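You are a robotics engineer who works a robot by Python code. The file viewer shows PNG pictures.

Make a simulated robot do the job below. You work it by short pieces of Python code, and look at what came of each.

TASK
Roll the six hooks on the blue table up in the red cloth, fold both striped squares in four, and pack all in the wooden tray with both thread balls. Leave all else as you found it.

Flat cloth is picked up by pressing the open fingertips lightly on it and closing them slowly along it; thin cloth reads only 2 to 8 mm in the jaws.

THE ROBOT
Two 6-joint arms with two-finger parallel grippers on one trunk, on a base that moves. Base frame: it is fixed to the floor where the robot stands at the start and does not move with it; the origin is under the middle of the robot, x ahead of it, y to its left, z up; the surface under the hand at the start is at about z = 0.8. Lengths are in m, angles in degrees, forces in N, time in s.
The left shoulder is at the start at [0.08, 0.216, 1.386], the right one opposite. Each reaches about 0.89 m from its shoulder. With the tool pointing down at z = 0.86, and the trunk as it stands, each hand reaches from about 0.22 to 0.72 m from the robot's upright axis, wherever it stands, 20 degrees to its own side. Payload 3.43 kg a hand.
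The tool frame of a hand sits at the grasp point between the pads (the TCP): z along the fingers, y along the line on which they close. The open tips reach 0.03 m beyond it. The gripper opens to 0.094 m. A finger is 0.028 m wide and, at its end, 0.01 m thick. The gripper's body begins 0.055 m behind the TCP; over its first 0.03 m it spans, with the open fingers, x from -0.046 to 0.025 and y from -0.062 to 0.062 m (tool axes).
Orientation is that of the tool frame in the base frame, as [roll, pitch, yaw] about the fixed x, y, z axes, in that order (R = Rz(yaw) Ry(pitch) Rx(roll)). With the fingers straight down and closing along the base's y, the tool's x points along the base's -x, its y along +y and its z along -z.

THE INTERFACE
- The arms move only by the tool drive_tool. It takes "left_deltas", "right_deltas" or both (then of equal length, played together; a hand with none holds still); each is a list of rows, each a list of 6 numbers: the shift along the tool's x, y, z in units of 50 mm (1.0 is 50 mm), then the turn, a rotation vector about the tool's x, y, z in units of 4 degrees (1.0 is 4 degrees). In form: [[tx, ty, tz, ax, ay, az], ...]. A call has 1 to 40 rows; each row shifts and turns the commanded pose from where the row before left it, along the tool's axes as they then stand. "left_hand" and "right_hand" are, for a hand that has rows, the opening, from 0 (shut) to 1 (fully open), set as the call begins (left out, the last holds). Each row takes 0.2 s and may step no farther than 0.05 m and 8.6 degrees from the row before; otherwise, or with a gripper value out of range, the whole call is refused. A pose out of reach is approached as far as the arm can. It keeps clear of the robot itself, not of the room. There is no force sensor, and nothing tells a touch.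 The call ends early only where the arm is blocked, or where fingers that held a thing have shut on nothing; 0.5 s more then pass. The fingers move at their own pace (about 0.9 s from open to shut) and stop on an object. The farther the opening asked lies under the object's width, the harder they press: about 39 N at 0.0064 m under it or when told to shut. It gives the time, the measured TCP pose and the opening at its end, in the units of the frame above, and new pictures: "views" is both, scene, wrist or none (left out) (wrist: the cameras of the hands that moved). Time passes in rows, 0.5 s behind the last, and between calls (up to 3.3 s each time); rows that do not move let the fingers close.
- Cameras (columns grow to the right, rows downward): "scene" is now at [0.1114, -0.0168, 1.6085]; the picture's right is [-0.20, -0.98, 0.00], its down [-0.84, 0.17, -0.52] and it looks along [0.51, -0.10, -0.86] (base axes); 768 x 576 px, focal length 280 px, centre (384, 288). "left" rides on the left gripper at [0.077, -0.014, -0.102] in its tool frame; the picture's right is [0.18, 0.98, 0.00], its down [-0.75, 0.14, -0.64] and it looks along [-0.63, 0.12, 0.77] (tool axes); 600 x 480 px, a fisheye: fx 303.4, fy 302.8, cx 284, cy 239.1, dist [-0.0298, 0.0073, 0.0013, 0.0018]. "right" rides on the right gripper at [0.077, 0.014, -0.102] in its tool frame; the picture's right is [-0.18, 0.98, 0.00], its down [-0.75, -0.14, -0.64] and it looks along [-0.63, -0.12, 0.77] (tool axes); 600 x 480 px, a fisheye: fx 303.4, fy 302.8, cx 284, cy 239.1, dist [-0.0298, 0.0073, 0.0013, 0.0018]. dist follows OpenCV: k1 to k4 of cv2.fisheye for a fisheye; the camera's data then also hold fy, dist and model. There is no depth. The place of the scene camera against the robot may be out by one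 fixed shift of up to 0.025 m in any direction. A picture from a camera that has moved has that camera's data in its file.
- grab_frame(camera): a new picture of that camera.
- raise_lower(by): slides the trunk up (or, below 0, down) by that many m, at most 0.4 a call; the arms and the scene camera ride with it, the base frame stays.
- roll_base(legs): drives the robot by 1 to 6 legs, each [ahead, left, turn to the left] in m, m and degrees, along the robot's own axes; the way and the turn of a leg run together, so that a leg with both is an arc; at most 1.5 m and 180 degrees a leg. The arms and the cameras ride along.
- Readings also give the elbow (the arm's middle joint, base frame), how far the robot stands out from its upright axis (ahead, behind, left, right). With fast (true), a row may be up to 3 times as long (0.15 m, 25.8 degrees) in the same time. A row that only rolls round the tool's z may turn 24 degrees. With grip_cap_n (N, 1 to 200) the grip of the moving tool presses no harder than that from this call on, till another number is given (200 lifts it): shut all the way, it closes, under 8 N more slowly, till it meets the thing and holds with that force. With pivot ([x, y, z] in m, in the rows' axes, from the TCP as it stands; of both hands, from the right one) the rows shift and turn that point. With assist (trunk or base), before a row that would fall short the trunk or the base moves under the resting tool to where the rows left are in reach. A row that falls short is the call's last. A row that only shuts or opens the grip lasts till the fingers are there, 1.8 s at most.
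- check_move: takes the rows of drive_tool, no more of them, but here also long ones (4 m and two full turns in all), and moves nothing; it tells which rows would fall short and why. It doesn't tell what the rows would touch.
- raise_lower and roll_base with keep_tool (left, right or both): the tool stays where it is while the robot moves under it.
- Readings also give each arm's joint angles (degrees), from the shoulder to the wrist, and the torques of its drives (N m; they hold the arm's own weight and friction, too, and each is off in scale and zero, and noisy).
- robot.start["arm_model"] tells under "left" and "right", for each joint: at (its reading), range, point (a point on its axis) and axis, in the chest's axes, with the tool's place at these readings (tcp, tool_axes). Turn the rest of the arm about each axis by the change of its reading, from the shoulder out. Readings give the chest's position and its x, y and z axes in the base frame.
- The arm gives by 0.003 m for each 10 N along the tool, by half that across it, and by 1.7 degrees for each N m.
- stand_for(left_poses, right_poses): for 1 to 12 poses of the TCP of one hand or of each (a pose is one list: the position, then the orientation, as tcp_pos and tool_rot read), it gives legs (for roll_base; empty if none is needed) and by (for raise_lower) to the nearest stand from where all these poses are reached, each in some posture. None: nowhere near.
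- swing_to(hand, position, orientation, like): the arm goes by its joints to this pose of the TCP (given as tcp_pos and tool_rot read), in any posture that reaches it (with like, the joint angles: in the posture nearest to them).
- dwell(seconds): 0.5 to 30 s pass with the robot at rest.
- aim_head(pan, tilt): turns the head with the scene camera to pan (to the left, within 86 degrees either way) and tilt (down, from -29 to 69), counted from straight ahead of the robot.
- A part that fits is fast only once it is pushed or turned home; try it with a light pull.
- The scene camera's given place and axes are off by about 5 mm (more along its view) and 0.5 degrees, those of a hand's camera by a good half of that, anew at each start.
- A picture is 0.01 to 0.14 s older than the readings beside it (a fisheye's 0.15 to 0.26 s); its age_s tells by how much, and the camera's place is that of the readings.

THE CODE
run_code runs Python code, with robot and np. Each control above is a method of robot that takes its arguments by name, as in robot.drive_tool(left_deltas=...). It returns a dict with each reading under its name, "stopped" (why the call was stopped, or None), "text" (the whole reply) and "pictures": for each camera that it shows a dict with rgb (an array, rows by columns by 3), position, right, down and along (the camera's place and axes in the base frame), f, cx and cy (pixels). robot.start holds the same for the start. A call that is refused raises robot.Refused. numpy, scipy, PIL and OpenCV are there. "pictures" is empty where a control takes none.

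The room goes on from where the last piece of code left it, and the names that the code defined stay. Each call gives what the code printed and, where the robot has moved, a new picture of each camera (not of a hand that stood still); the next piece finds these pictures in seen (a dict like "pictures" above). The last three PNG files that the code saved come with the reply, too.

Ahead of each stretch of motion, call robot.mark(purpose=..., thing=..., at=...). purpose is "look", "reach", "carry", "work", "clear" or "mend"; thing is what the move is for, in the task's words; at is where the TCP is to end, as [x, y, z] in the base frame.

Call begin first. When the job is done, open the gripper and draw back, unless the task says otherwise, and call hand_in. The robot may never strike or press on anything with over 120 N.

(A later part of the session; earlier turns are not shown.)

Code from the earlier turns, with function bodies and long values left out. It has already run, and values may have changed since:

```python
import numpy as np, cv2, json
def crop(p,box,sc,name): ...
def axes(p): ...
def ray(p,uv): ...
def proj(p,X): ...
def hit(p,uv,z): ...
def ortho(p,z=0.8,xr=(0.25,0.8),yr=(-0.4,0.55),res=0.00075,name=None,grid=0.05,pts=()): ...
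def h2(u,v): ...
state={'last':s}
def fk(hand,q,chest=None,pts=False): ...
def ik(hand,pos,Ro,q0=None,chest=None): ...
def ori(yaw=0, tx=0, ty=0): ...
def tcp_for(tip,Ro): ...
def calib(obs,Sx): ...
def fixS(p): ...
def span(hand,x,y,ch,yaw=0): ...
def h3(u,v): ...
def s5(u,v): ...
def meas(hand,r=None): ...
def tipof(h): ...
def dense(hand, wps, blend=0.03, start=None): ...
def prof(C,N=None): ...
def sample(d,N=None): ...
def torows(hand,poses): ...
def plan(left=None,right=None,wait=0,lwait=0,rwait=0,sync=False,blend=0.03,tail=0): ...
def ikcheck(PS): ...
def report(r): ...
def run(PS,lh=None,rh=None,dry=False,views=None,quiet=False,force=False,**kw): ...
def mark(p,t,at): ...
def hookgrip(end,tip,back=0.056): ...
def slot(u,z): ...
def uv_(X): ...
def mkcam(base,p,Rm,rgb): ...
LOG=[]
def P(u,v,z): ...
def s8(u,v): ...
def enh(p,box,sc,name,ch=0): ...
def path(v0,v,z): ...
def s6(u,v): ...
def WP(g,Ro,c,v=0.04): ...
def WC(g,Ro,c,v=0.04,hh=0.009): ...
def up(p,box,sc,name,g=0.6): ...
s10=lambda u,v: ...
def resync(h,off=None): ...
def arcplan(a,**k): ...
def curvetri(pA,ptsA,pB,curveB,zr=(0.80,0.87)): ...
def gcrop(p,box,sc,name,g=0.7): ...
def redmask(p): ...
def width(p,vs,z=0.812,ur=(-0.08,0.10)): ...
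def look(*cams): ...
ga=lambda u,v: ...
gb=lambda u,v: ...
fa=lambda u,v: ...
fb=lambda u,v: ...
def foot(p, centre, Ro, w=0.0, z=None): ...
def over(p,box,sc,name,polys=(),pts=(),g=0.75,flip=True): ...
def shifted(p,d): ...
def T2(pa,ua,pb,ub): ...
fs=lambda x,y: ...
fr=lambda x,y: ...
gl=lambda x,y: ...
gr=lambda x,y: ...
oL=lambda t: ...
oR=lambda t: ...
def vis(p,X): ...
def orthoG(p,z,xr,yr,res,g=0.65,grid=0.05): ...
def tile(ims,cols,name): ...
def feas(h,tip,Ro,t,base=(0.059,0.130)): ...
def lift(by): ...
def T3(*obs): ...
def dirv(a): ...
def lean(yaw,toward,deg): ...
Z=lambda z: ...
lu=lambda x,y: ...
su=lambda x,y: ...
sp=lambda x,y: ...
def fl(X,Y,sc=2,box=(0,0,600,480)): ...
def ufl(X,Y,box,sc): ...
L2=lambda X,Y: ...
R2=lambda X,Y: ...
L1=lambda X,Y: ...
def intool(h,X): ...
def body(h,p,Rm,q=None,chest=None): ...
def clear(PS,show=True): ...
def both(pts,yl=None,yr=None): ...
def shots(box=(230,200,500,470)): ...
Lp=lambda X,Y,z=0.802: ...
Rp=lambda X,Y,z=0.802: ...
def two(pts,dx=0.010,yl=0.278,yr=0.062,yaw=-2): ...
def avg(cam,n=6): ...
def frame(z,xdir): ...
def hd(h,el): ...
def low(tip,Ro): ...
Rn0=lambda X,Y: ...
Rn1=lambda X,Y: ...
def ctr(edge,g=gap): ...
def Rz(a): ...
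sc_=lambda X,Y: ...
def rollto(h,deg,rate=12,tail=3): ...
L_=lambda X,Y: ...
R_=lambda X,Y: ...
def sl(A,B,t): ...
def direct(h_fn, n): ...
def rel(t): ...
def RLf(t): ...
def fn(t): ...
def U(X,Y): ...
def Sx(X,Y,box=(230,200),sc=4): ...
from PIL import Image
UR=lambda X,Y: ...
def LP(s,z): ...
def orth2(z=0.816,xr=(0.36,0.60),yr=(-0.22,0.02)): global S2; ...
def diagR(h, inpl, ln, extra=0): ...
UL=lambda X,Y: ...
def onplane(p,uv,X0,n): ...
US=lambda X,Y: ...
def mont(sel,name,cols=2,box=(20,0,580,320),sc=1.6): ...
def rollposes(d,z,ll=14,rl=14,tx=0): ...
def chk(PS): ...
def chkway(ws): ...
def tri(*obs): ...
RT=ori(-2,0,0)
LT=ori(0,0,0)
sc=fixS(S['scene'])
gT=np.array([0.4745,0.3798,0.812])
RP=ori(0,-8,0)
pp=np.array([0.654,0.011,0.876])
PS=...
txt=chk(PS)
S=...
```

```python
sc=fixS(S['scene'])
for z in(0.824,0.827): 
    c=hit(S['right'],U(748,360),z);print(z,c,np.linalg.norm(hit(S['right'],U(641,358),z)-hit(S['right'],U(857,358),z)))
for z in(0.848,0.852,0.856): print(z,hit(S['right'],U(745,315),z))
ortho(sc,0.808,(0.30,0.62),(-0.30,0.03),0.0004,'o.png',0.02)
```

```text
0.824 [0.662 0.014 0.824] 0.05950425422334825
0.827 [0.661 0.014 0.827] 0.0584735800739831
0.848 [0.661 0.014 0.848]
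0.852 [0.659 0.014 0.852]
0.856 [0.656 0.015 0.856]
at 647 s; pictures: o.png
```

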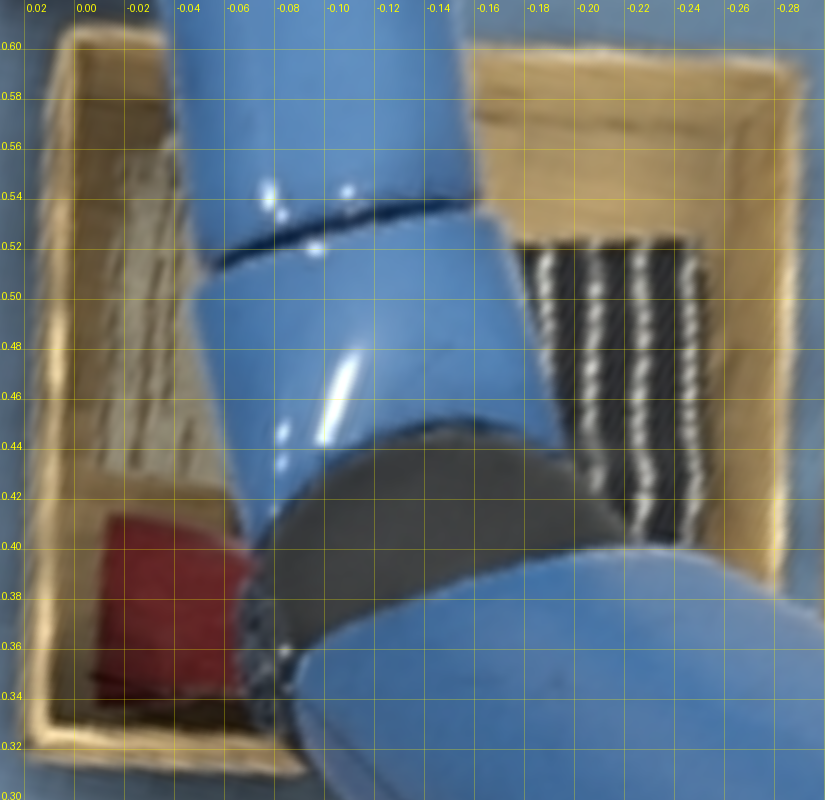

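```python
gP=np.array([0.6615,0.0132,0.813])
mark('reach','pink thread ball',gP)
PS=plan(right=[(np.array([0.656,0.0128,0.858]),RP,0.006),(gP,RP,0.012)],blend=0.005)
txt=chk(PS);print(txt,len(PS['right']))
if 'every row' in txt:
    r=run(PS,rh=0.084,grip_cap_n=20)
    r=run(plan(right=[],wait=3),rh=0.0,grip_cap_n=7)
    S=shots((240,270,520,410))
```

```text
every row is in reach 8
8 rows
left tip [0.476 0.38  0.814] err mm [ 1.  -0.2  1.5] deg 0.2 w 0.0543 q [5.7, -3.0, 0.0, 100.5, -0.1, -97.5, -5.9]
right tip [0.662 0.013 0.813] err mm [ 1.  -0.4  0.3] deg 0.3 w 0.0837 q [-11.3, 24.7, 0.0, 63.4, -1.5, -80.6, 11.6]
t 649.4 stopped None chest [0.0594, 0.1301, 1.4074]
3 rows
left tip [0.476 0.38  0.814] err mm [ 1.  -0.2  1.5] deg 0.2 w 0.0543 q [5.7, -3.0, 0.0, 100.5, -0.1, -97.5, -5.9]
right tip [0.662 0.013 0.813] err mm [ 1.  -0.2 -0.2] deg 0.4 w 0.0549 q [-11.3, 24.8, 0.0, 63.2, -1.5, -80.5, 11.6]
t 652.6 stopped None chest [0.0594, 0.1301, 1.4074]
at 653 s; pictures: scene, right, s.png, l.png, r.png
```

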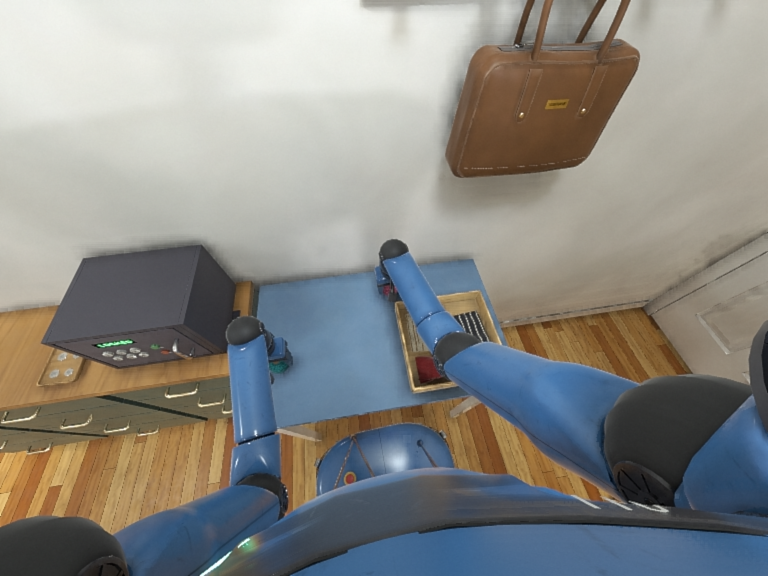

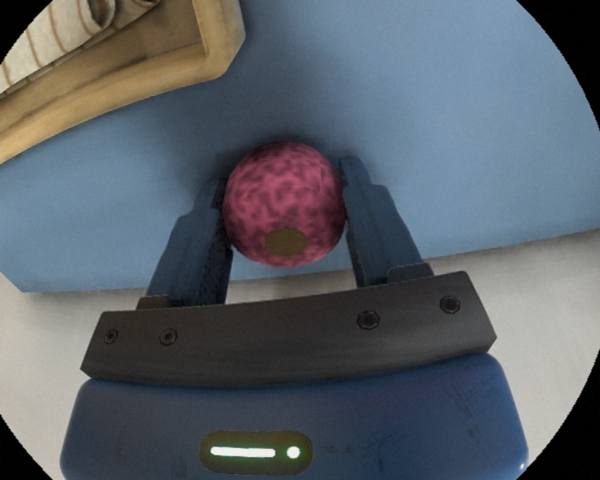

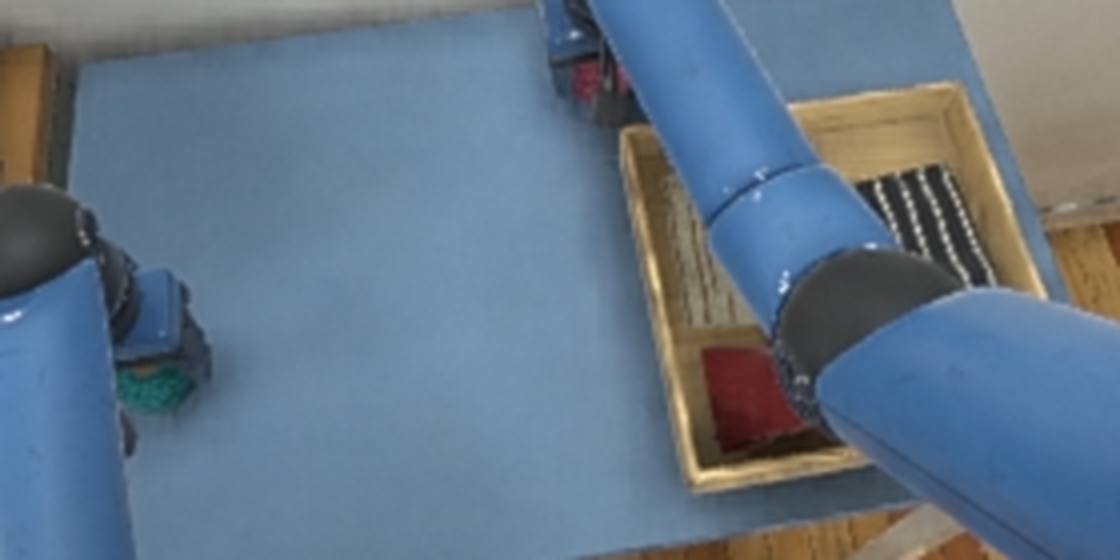

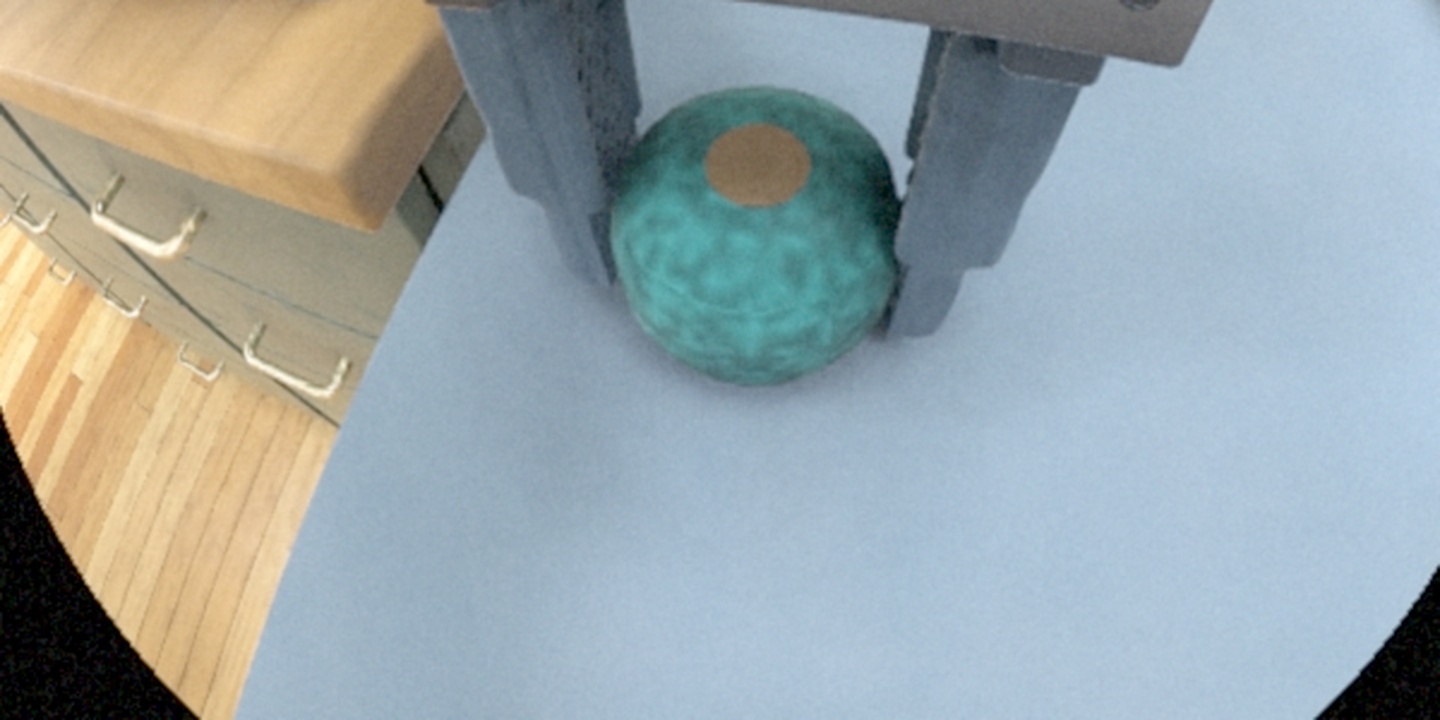

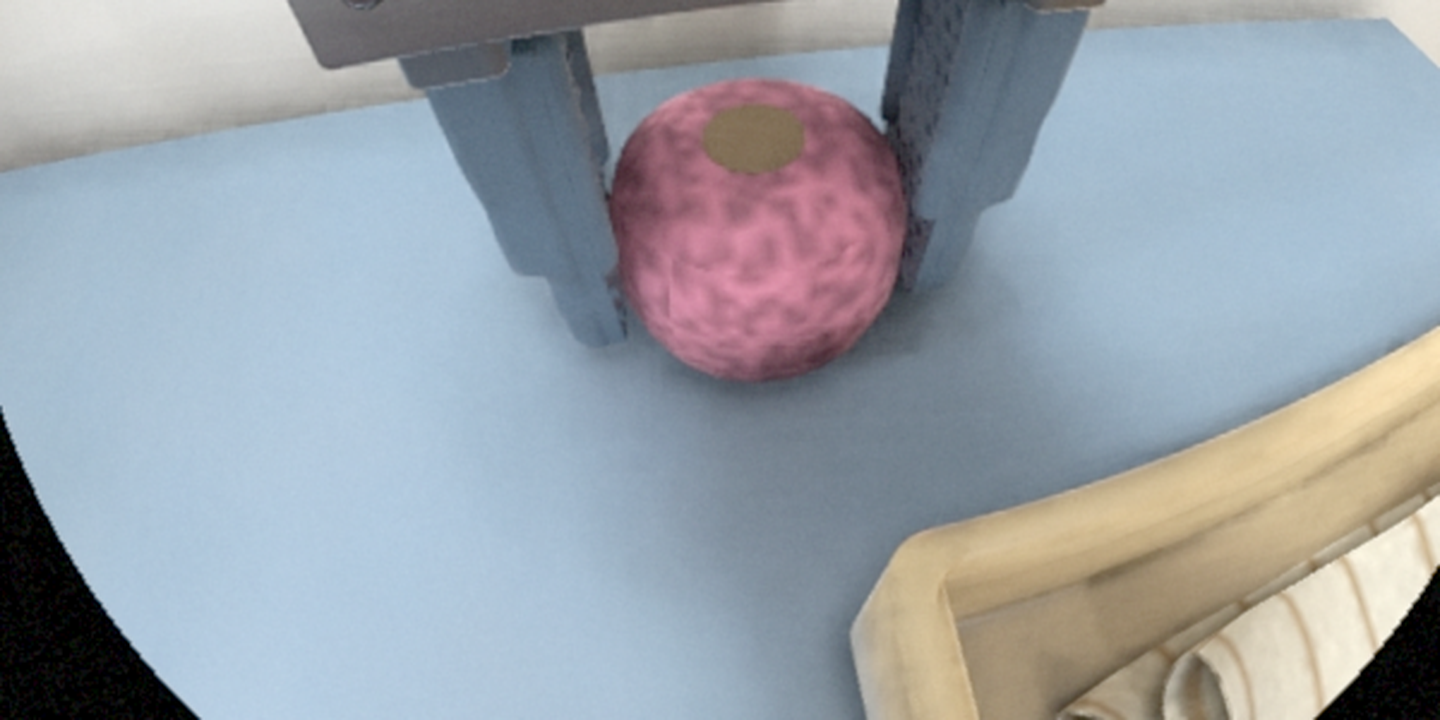

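```python
c=hit(S['right'],U(758,229),0.826);print('pink centre',c,'offset',c-tipof('right'))
print('teal centre',hit(S['left'],U(757,235),0.825),hit(S['left'],U(757,235),0.825)-tipof('left'))
off=c-tipof('right')
dP=np.array([0.5395-off[0],-0.198,0.8188])
mark('carry','pink thread ball; teal thread ball',dP)
PS=plan(right=[(gP+[-0.005,0,0.076],RP,0.018),(np.array([dP[0]-0.006,-0.19,0.889]),RP,0.035),(np.array([dP[0]-0.004,dP[1],0.845]),RP,0.015),(dP,RP,0.007)],
        left=[(gT+[0,0,0.07],LT,0.015),(np.array([0.445,0.12,0.888]),LT,0.03)],lwait=4,blend=0.02)
print(clear(PS,False),len(PS['left']));txt=chk(PS);print(txt)
for p,Rm in PS['right']: print(p+Rm[:,2]*.03,end=' ')
if 'every row' in txt and abs(off[0])<0.008:
    r=run(PS)
    S=shots((240,270,520,410))
```

```text
pink centre [0.66  0.013 0.826] offset [-0.001 -0.     0.013]
teal centre [0.475 0.38  0.825] [0.    0.    0.013]
(18, np.float64(0.165), 'body', 'fore', np.float64(0.339)) 19
every row is in reach
[0.661 0.013 0.822] [0.66  0.013 0.839] [0.659 0.013 0.856] [0.657 0.013 0.873] [0.649 0.001 0.888] [ 0.632 -0.028  0.889] [ 0.615 -0.056  0.889] [ 0.598 -0.085  0.889] [ 0.58  -0.114  0.889] [ 0.563 -0.143  0.889] [ 0.546 -0.172  0.889] [ 0.536 -0.191  0.879] [ 0.536 -0.194  0.865] [ 0.537 -0.197  0.851] [ 0.538 -0.198  0.842] [ 0.538 -0.198  0.835] [ 0.539 -0.198  0.829] [ 0.54  -0.198  0.822] [ 0.541 -0.198  0.819] 19 rows
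left tip [0.446 0.119 0.888] err mm [ 1.1 -0.7  0.3] deg 0.3 w 0.0543 q [-36.5, 5.3, 0.0, 104.6, -0.2, -110.0, 36.3]
right tip [ 0.541 -0.198  0.819] err mm [0.6 0.4 0.4] deg 0.4 w 0.0549 q [16.8, 4.8, 0.0, 92.3, 2.2, -89.8, -16.6]
t 656.9 stopped None chest [0.0595, 0.1302, 1.4074]
at 657 s; pictures: scene, right, left, s.png, l.png, r.png
```

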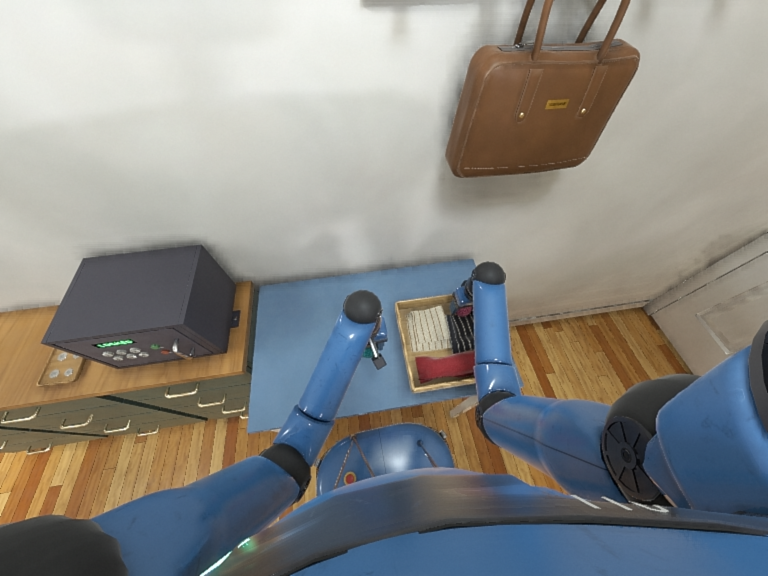

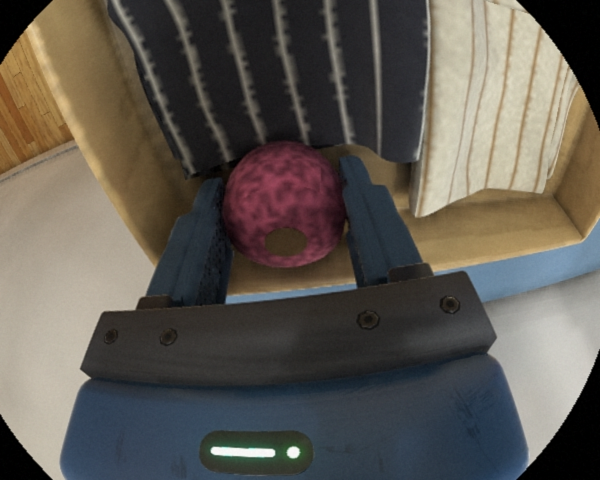

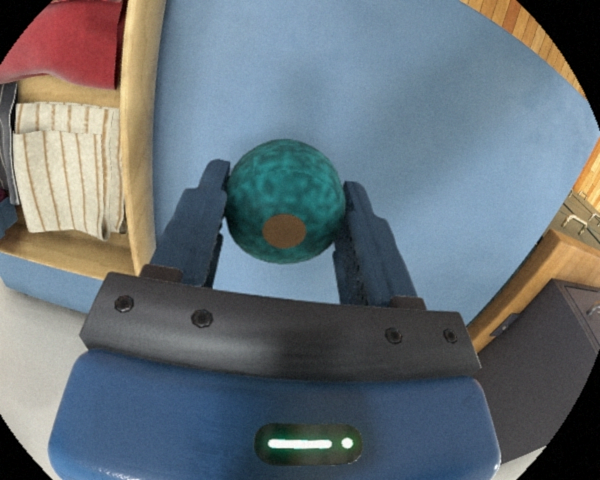

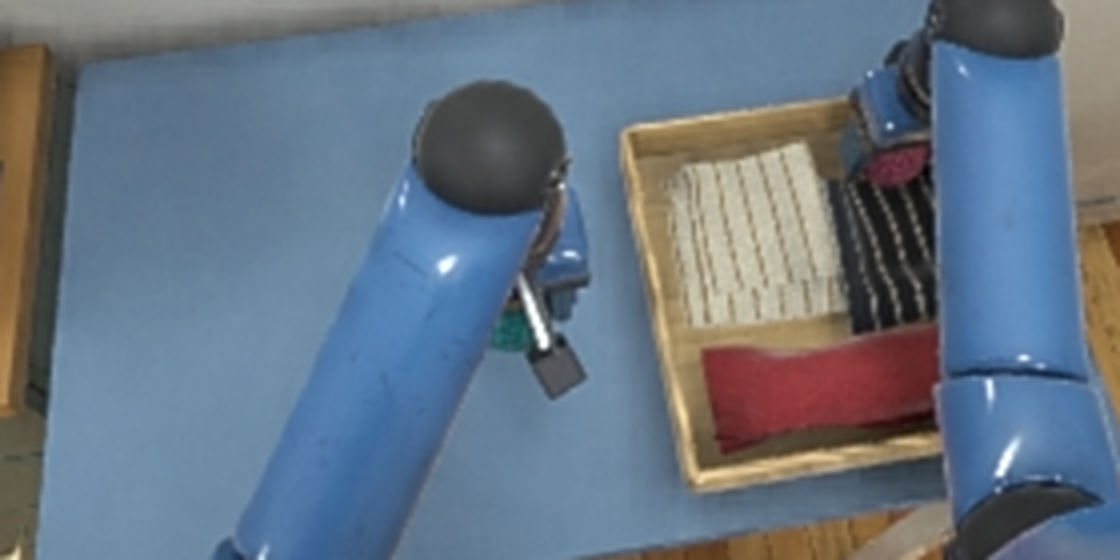

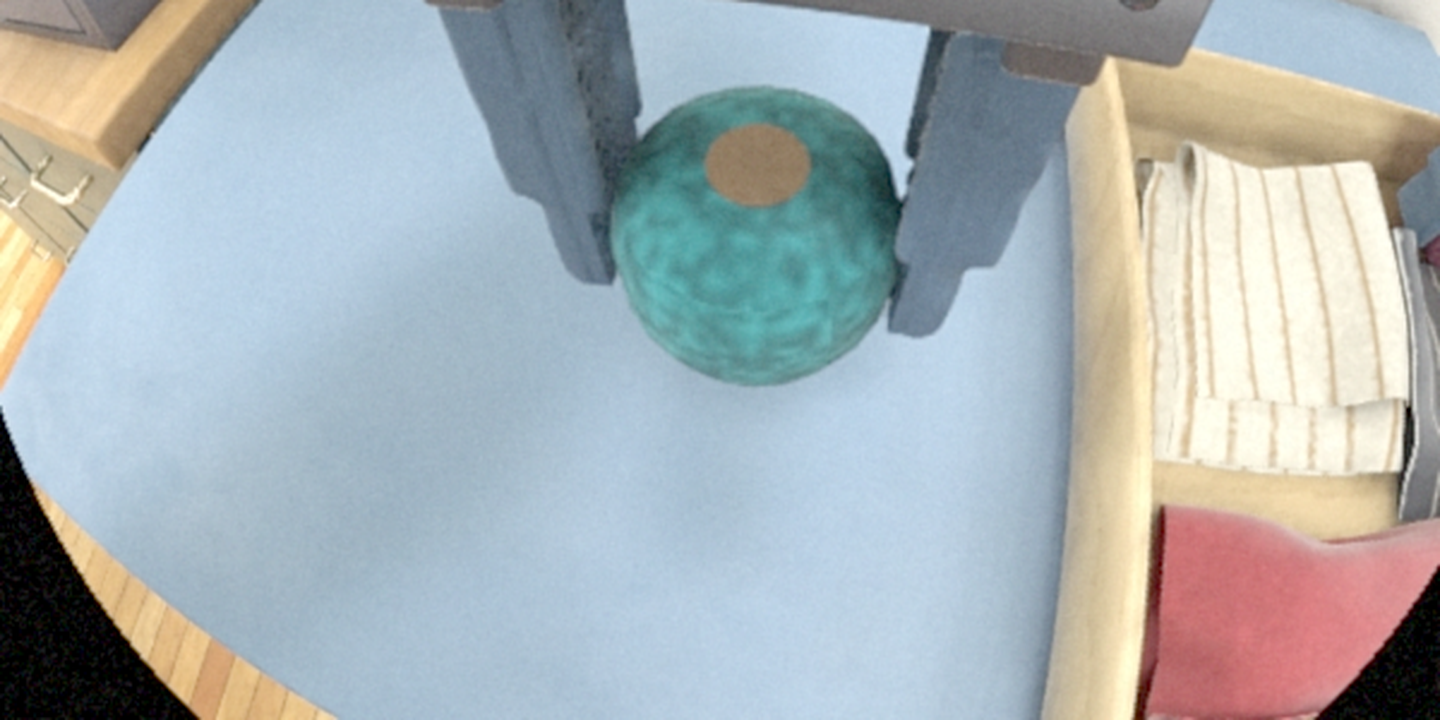

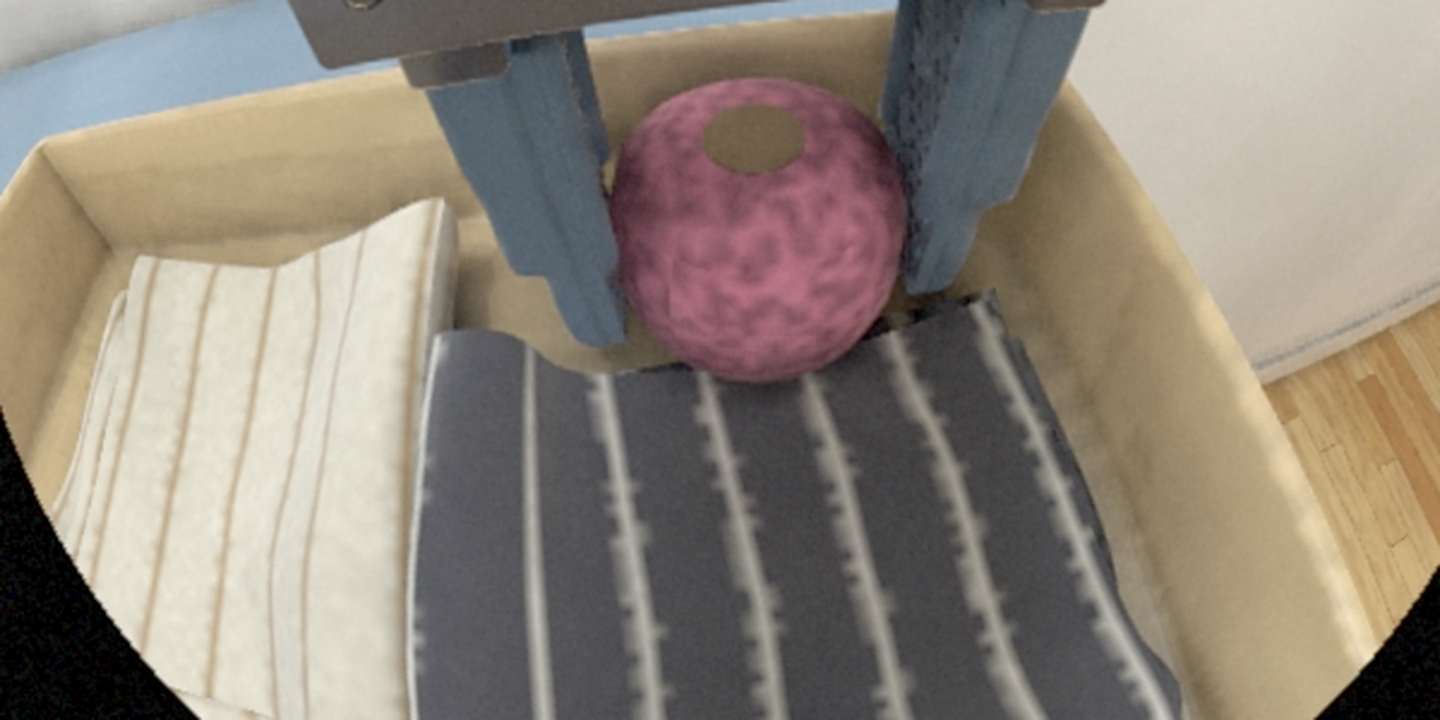

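```python
dT=np.array([0.433,-0.068,0.820]);LD=ori(-2,0,0)
RE=ori(25,-22,-16)
mark('carry','teal thread ball',dT)
PS=plan(right=[(dP+[-0.006,0,0.045],RP,0.012),(np.array([0.525,-0.215,0.90]),ori(4,-12,-3),0.02),(np.array([0.50,-0.30,0.94]),RE,0.03)],rwait=3,
        left=[(np.array([0.434,-0.06,0.888]),LD,0.03),(np.array([0.433,-0.068,0.845]),LD,0.015),(dT,LD,0.007)],lwait=8,blend=0.02)
print(clear(PS,False),len(PS['left']));txt=chk(PS);print(txt)
if 'every row' in txt and clear(PS,False)[1]>0.04:
    r=run(PS,rh=0.07)
    S=shots((370,280,520,410))
```

```text
(14, np.float64(0.089), 'cam', 'fore', np.float64(0.257)) 22
every row is in reach
22 rows
left tip [ 0.435 -0.069  0.82 ] err mm [ 1.3 -0.6 -0.4] deg 0.5 w 0.0543 q [-54.7, 25.8, 0.0, 63.2, -0.4, -88.8, 53.0]
right tip [ 0.5  -0.3   0.94] err mm [ 0.3 -0.1  0.2] deg 0.2 w 0.0697 q [45.3, 7.8, 0.0, 106.4, 28.2, -107.7, -59.9]
t 662.2 stopped None chest [0.0595, 0.1299, 1.4074]
at 662 s; pictures: scene, right, left, s.png, l.png, r.png
```

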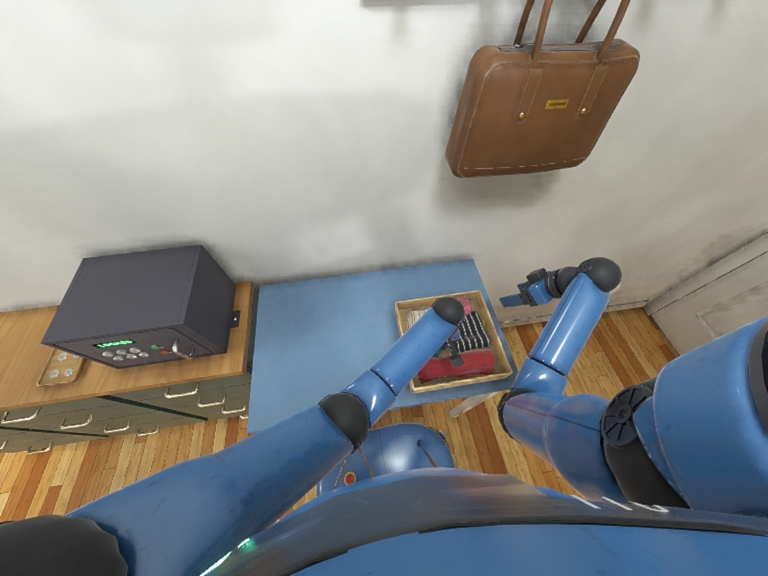

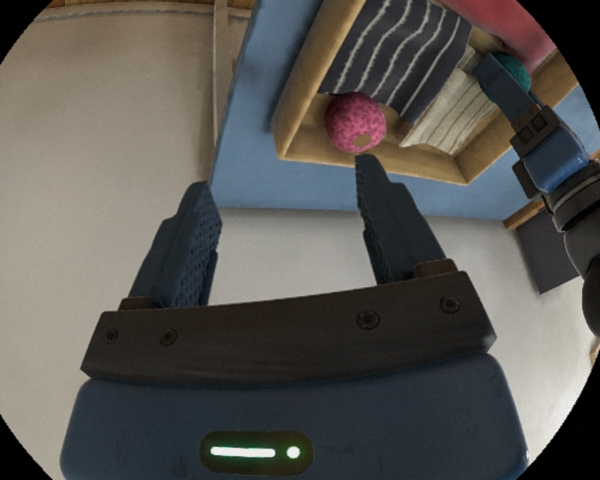

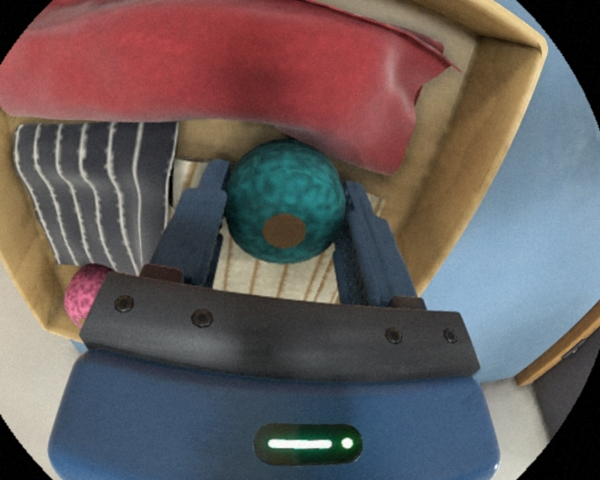

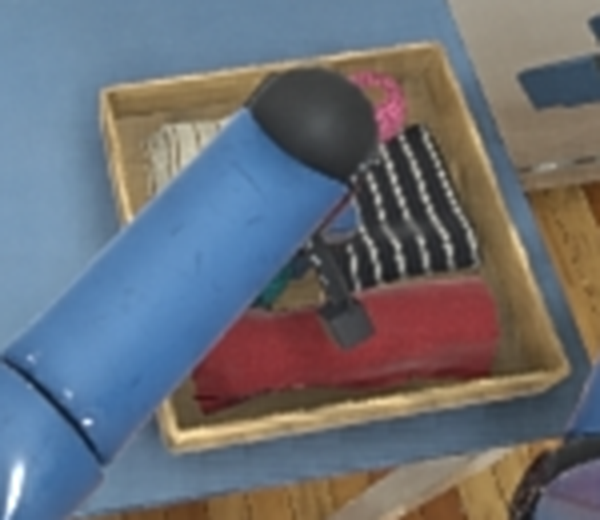

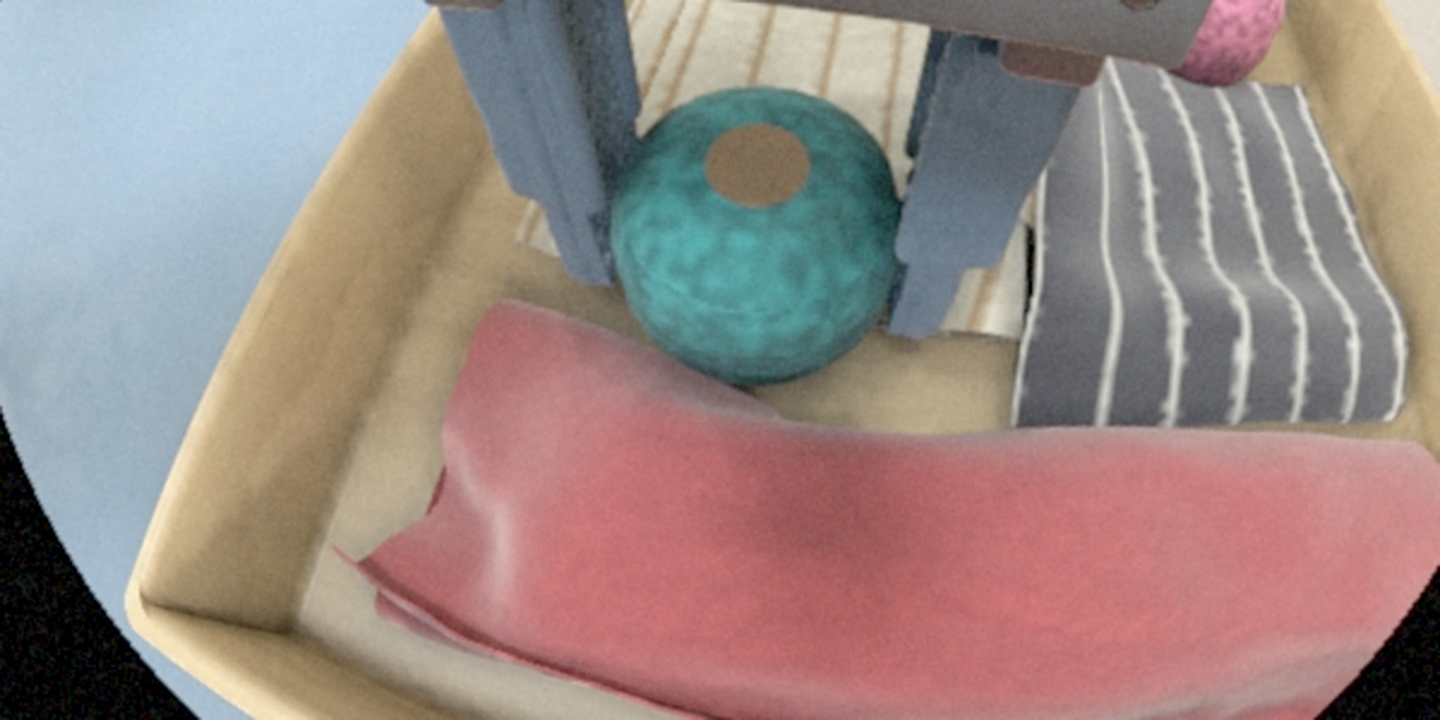

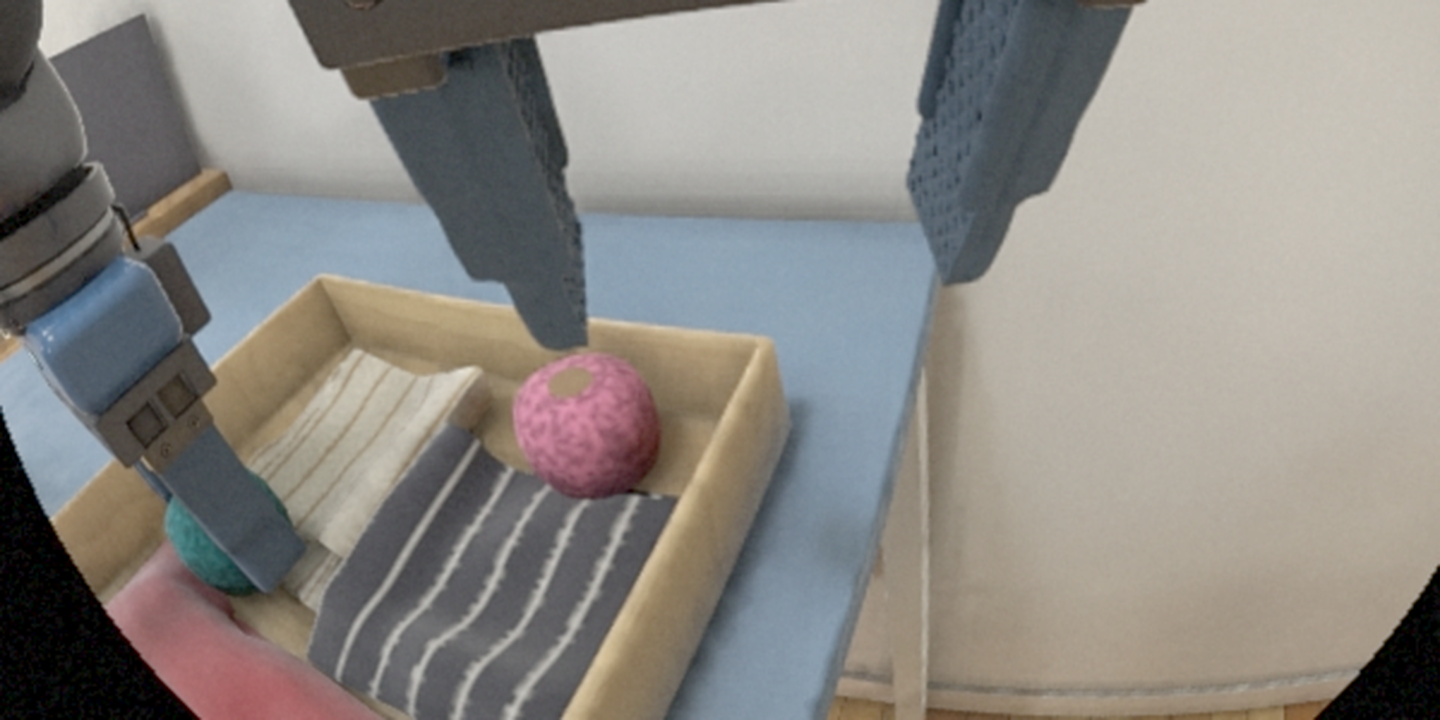

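```python
pe=np.array([0.43,0.11,0.945]);LE=ori(-60,-8,20)
mark('clear','teal thread ball',pe)
PS=plan(left=[(dT+[0,0,0.045],LD,0.012),(np.array([0.433,-0.05,0.90]),ori(-10,-1,3),0.02),(pe,LE,0.03)],wait=3,blend=0.02)
txt=chk(PS);print(txt)
if 'every row' in txt:
    r=run(PS,lh=0.069)
    S=shots((370,280,520,410))
    crop(S['scene'],(380,280,525,405),8,'s.png')
```

```text
every row is in reach
17 rows
left tip [0.431 0.11  0.946] err mm [0.6 0.1 0.9] deg 0.4 w 0.0694 q [-31.1, -5.0, 0.0, 123.9, 12.8, -100.8, -24.5]
right tip [ 0.5  -0.3   0.94] err mm [ 0.2 -0.   0.4] deg 0.2 w 0.0697 q [45.3, 7.8, 0.0, 106.4, 28.2, -107.7, -60.0]
t 666.4 stopped None chest [0.0593, 0.1301, 1.4074]
at 666 s; pictures: scene, left, l.png, r.png, s.png
```

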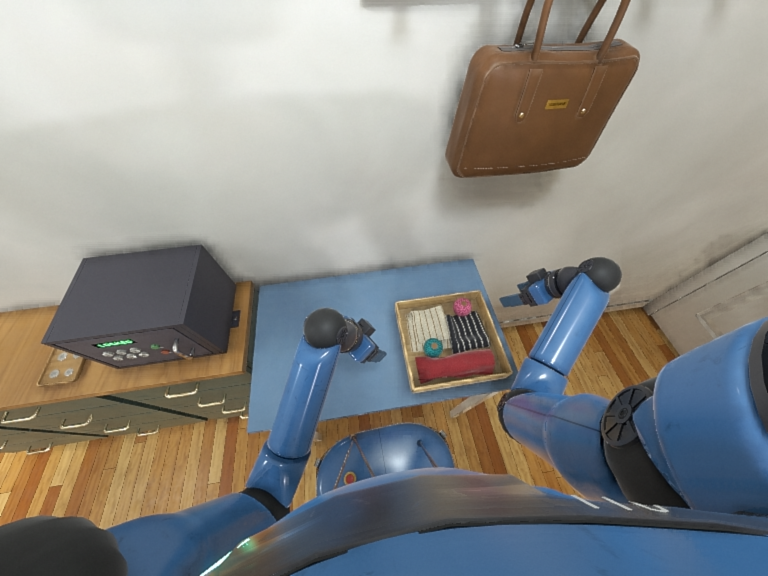

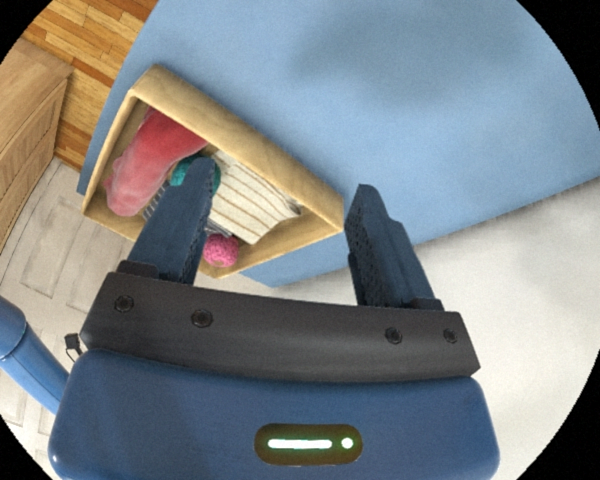

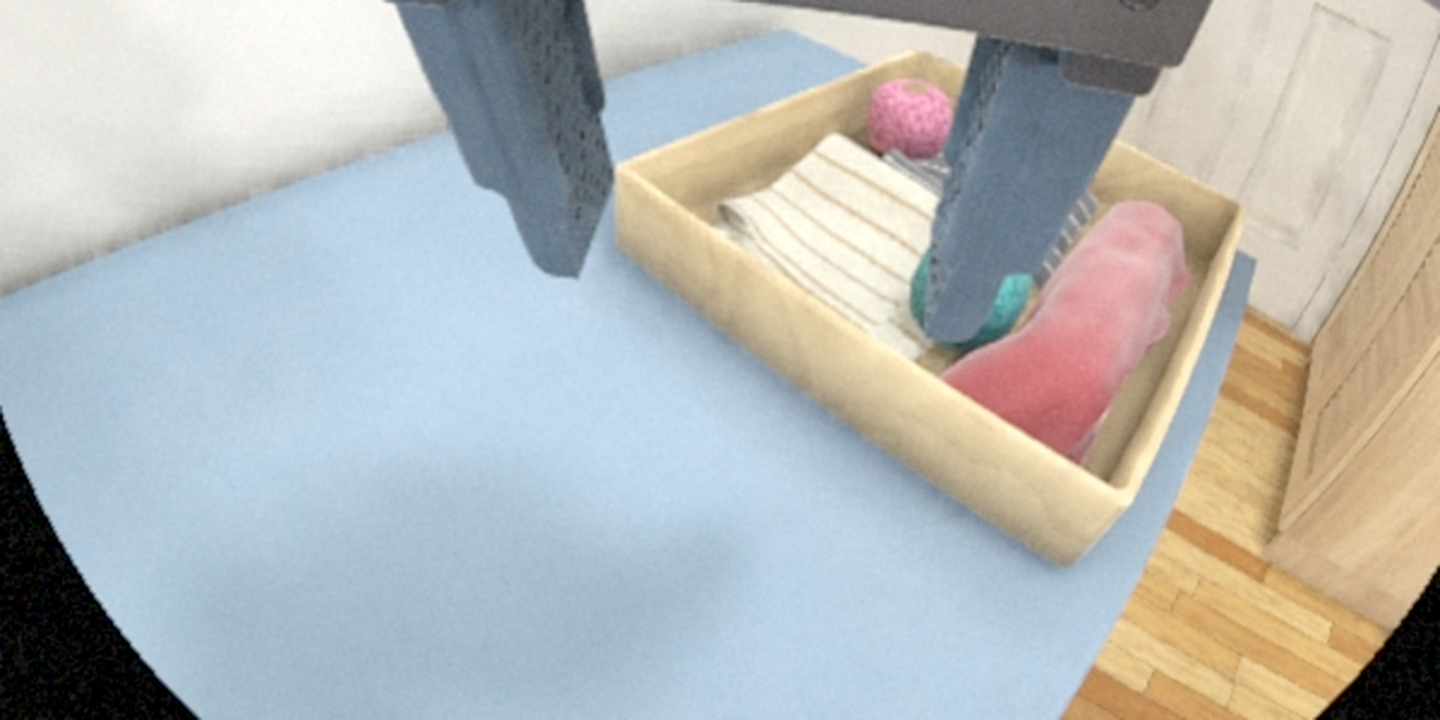

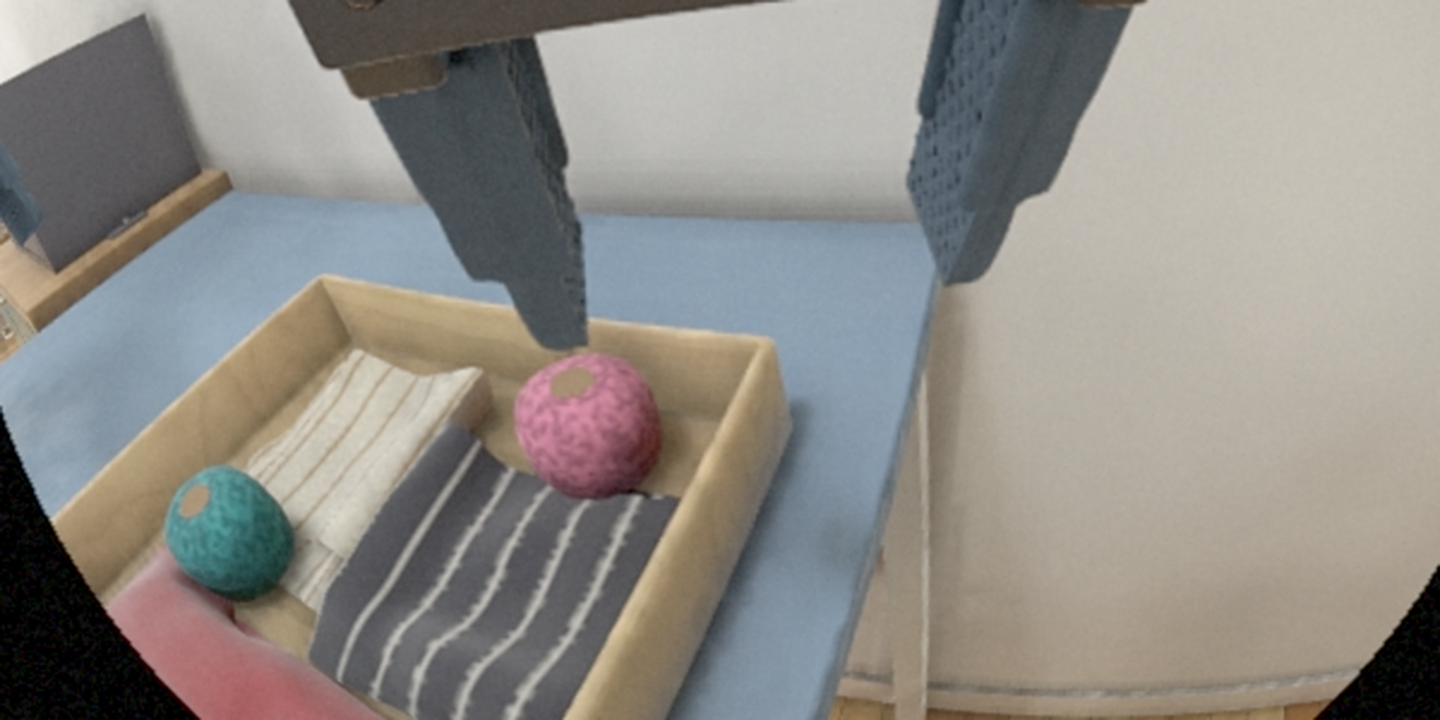

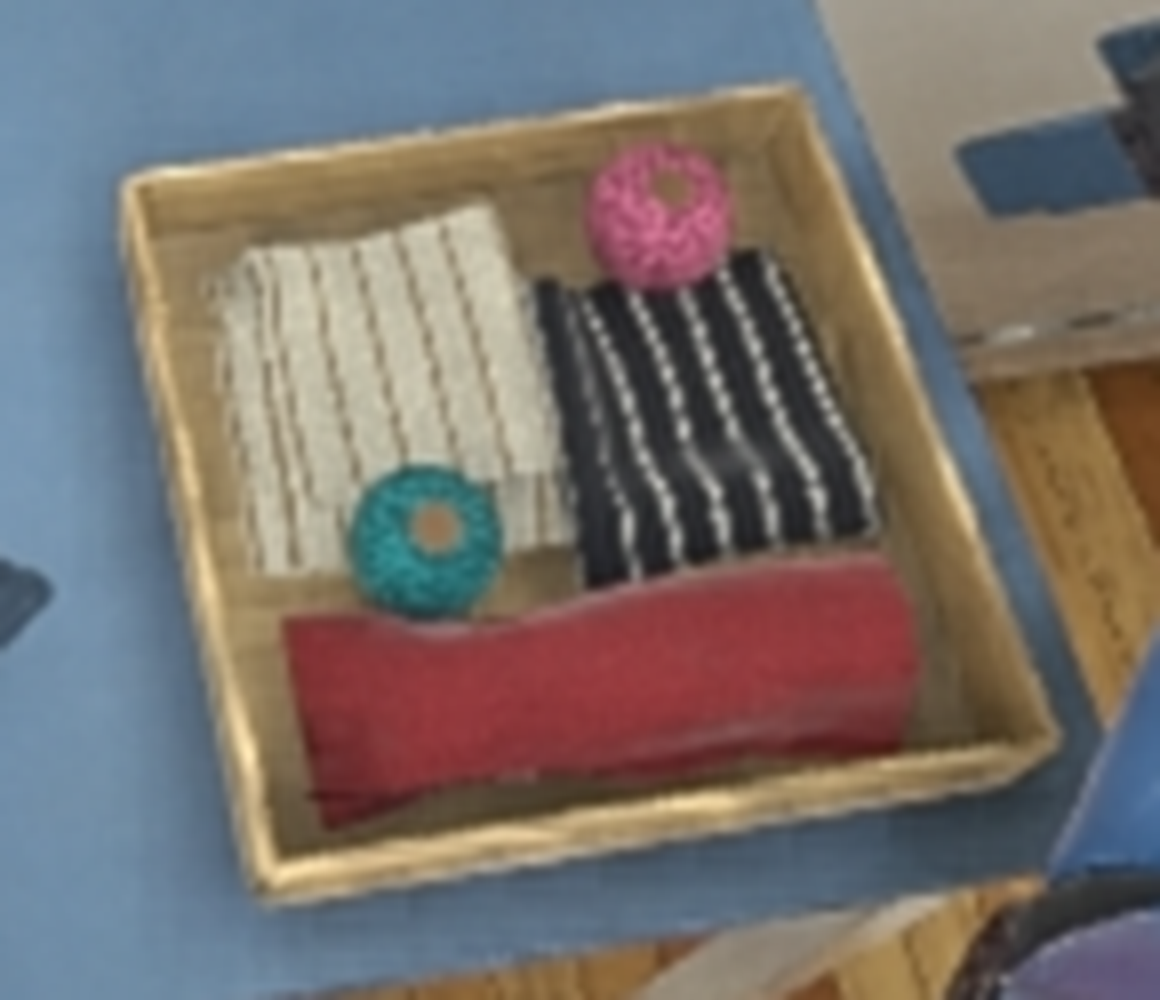

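```python
r=robot.dwell(seconds=2);state['last']=r
look('scene','right');N=LOG[-1]
a=ortho(fixS(robot.start['pictures']['scene']),0.852,(0.25,0.85),(-0.36,0.95),0.0012,None,0.1)
b=ortho(fixS(N['scene']),0.852,(0.25,0.85),(-0.36,0.95),0.0012,None,0.1)
Image.fromarray(np.vstack([np.array(a),np.array(b)])).save('o.png')
Image.fromarray(np.hstack([robot.start['pictures']['scene']['rgb'],N['scene']['rgb']])).save('m.png')
d=np.abs(cv2.GaussianBlur(N['right']['rgb'].astype(np.float32),(0,0),2)-cv2.GaussianBlur(S['right']['rgb'].astype(np.float32),(0,0),2)).max(2)
print('max change in right view',d[:200,270:].max())
print(r['left_grip_width'],r['right_grip_width'])
```

```text
max change in right view 44.72432
0.0694 0.0697
at 668 s; pictures: scene, o.png, m.png
```

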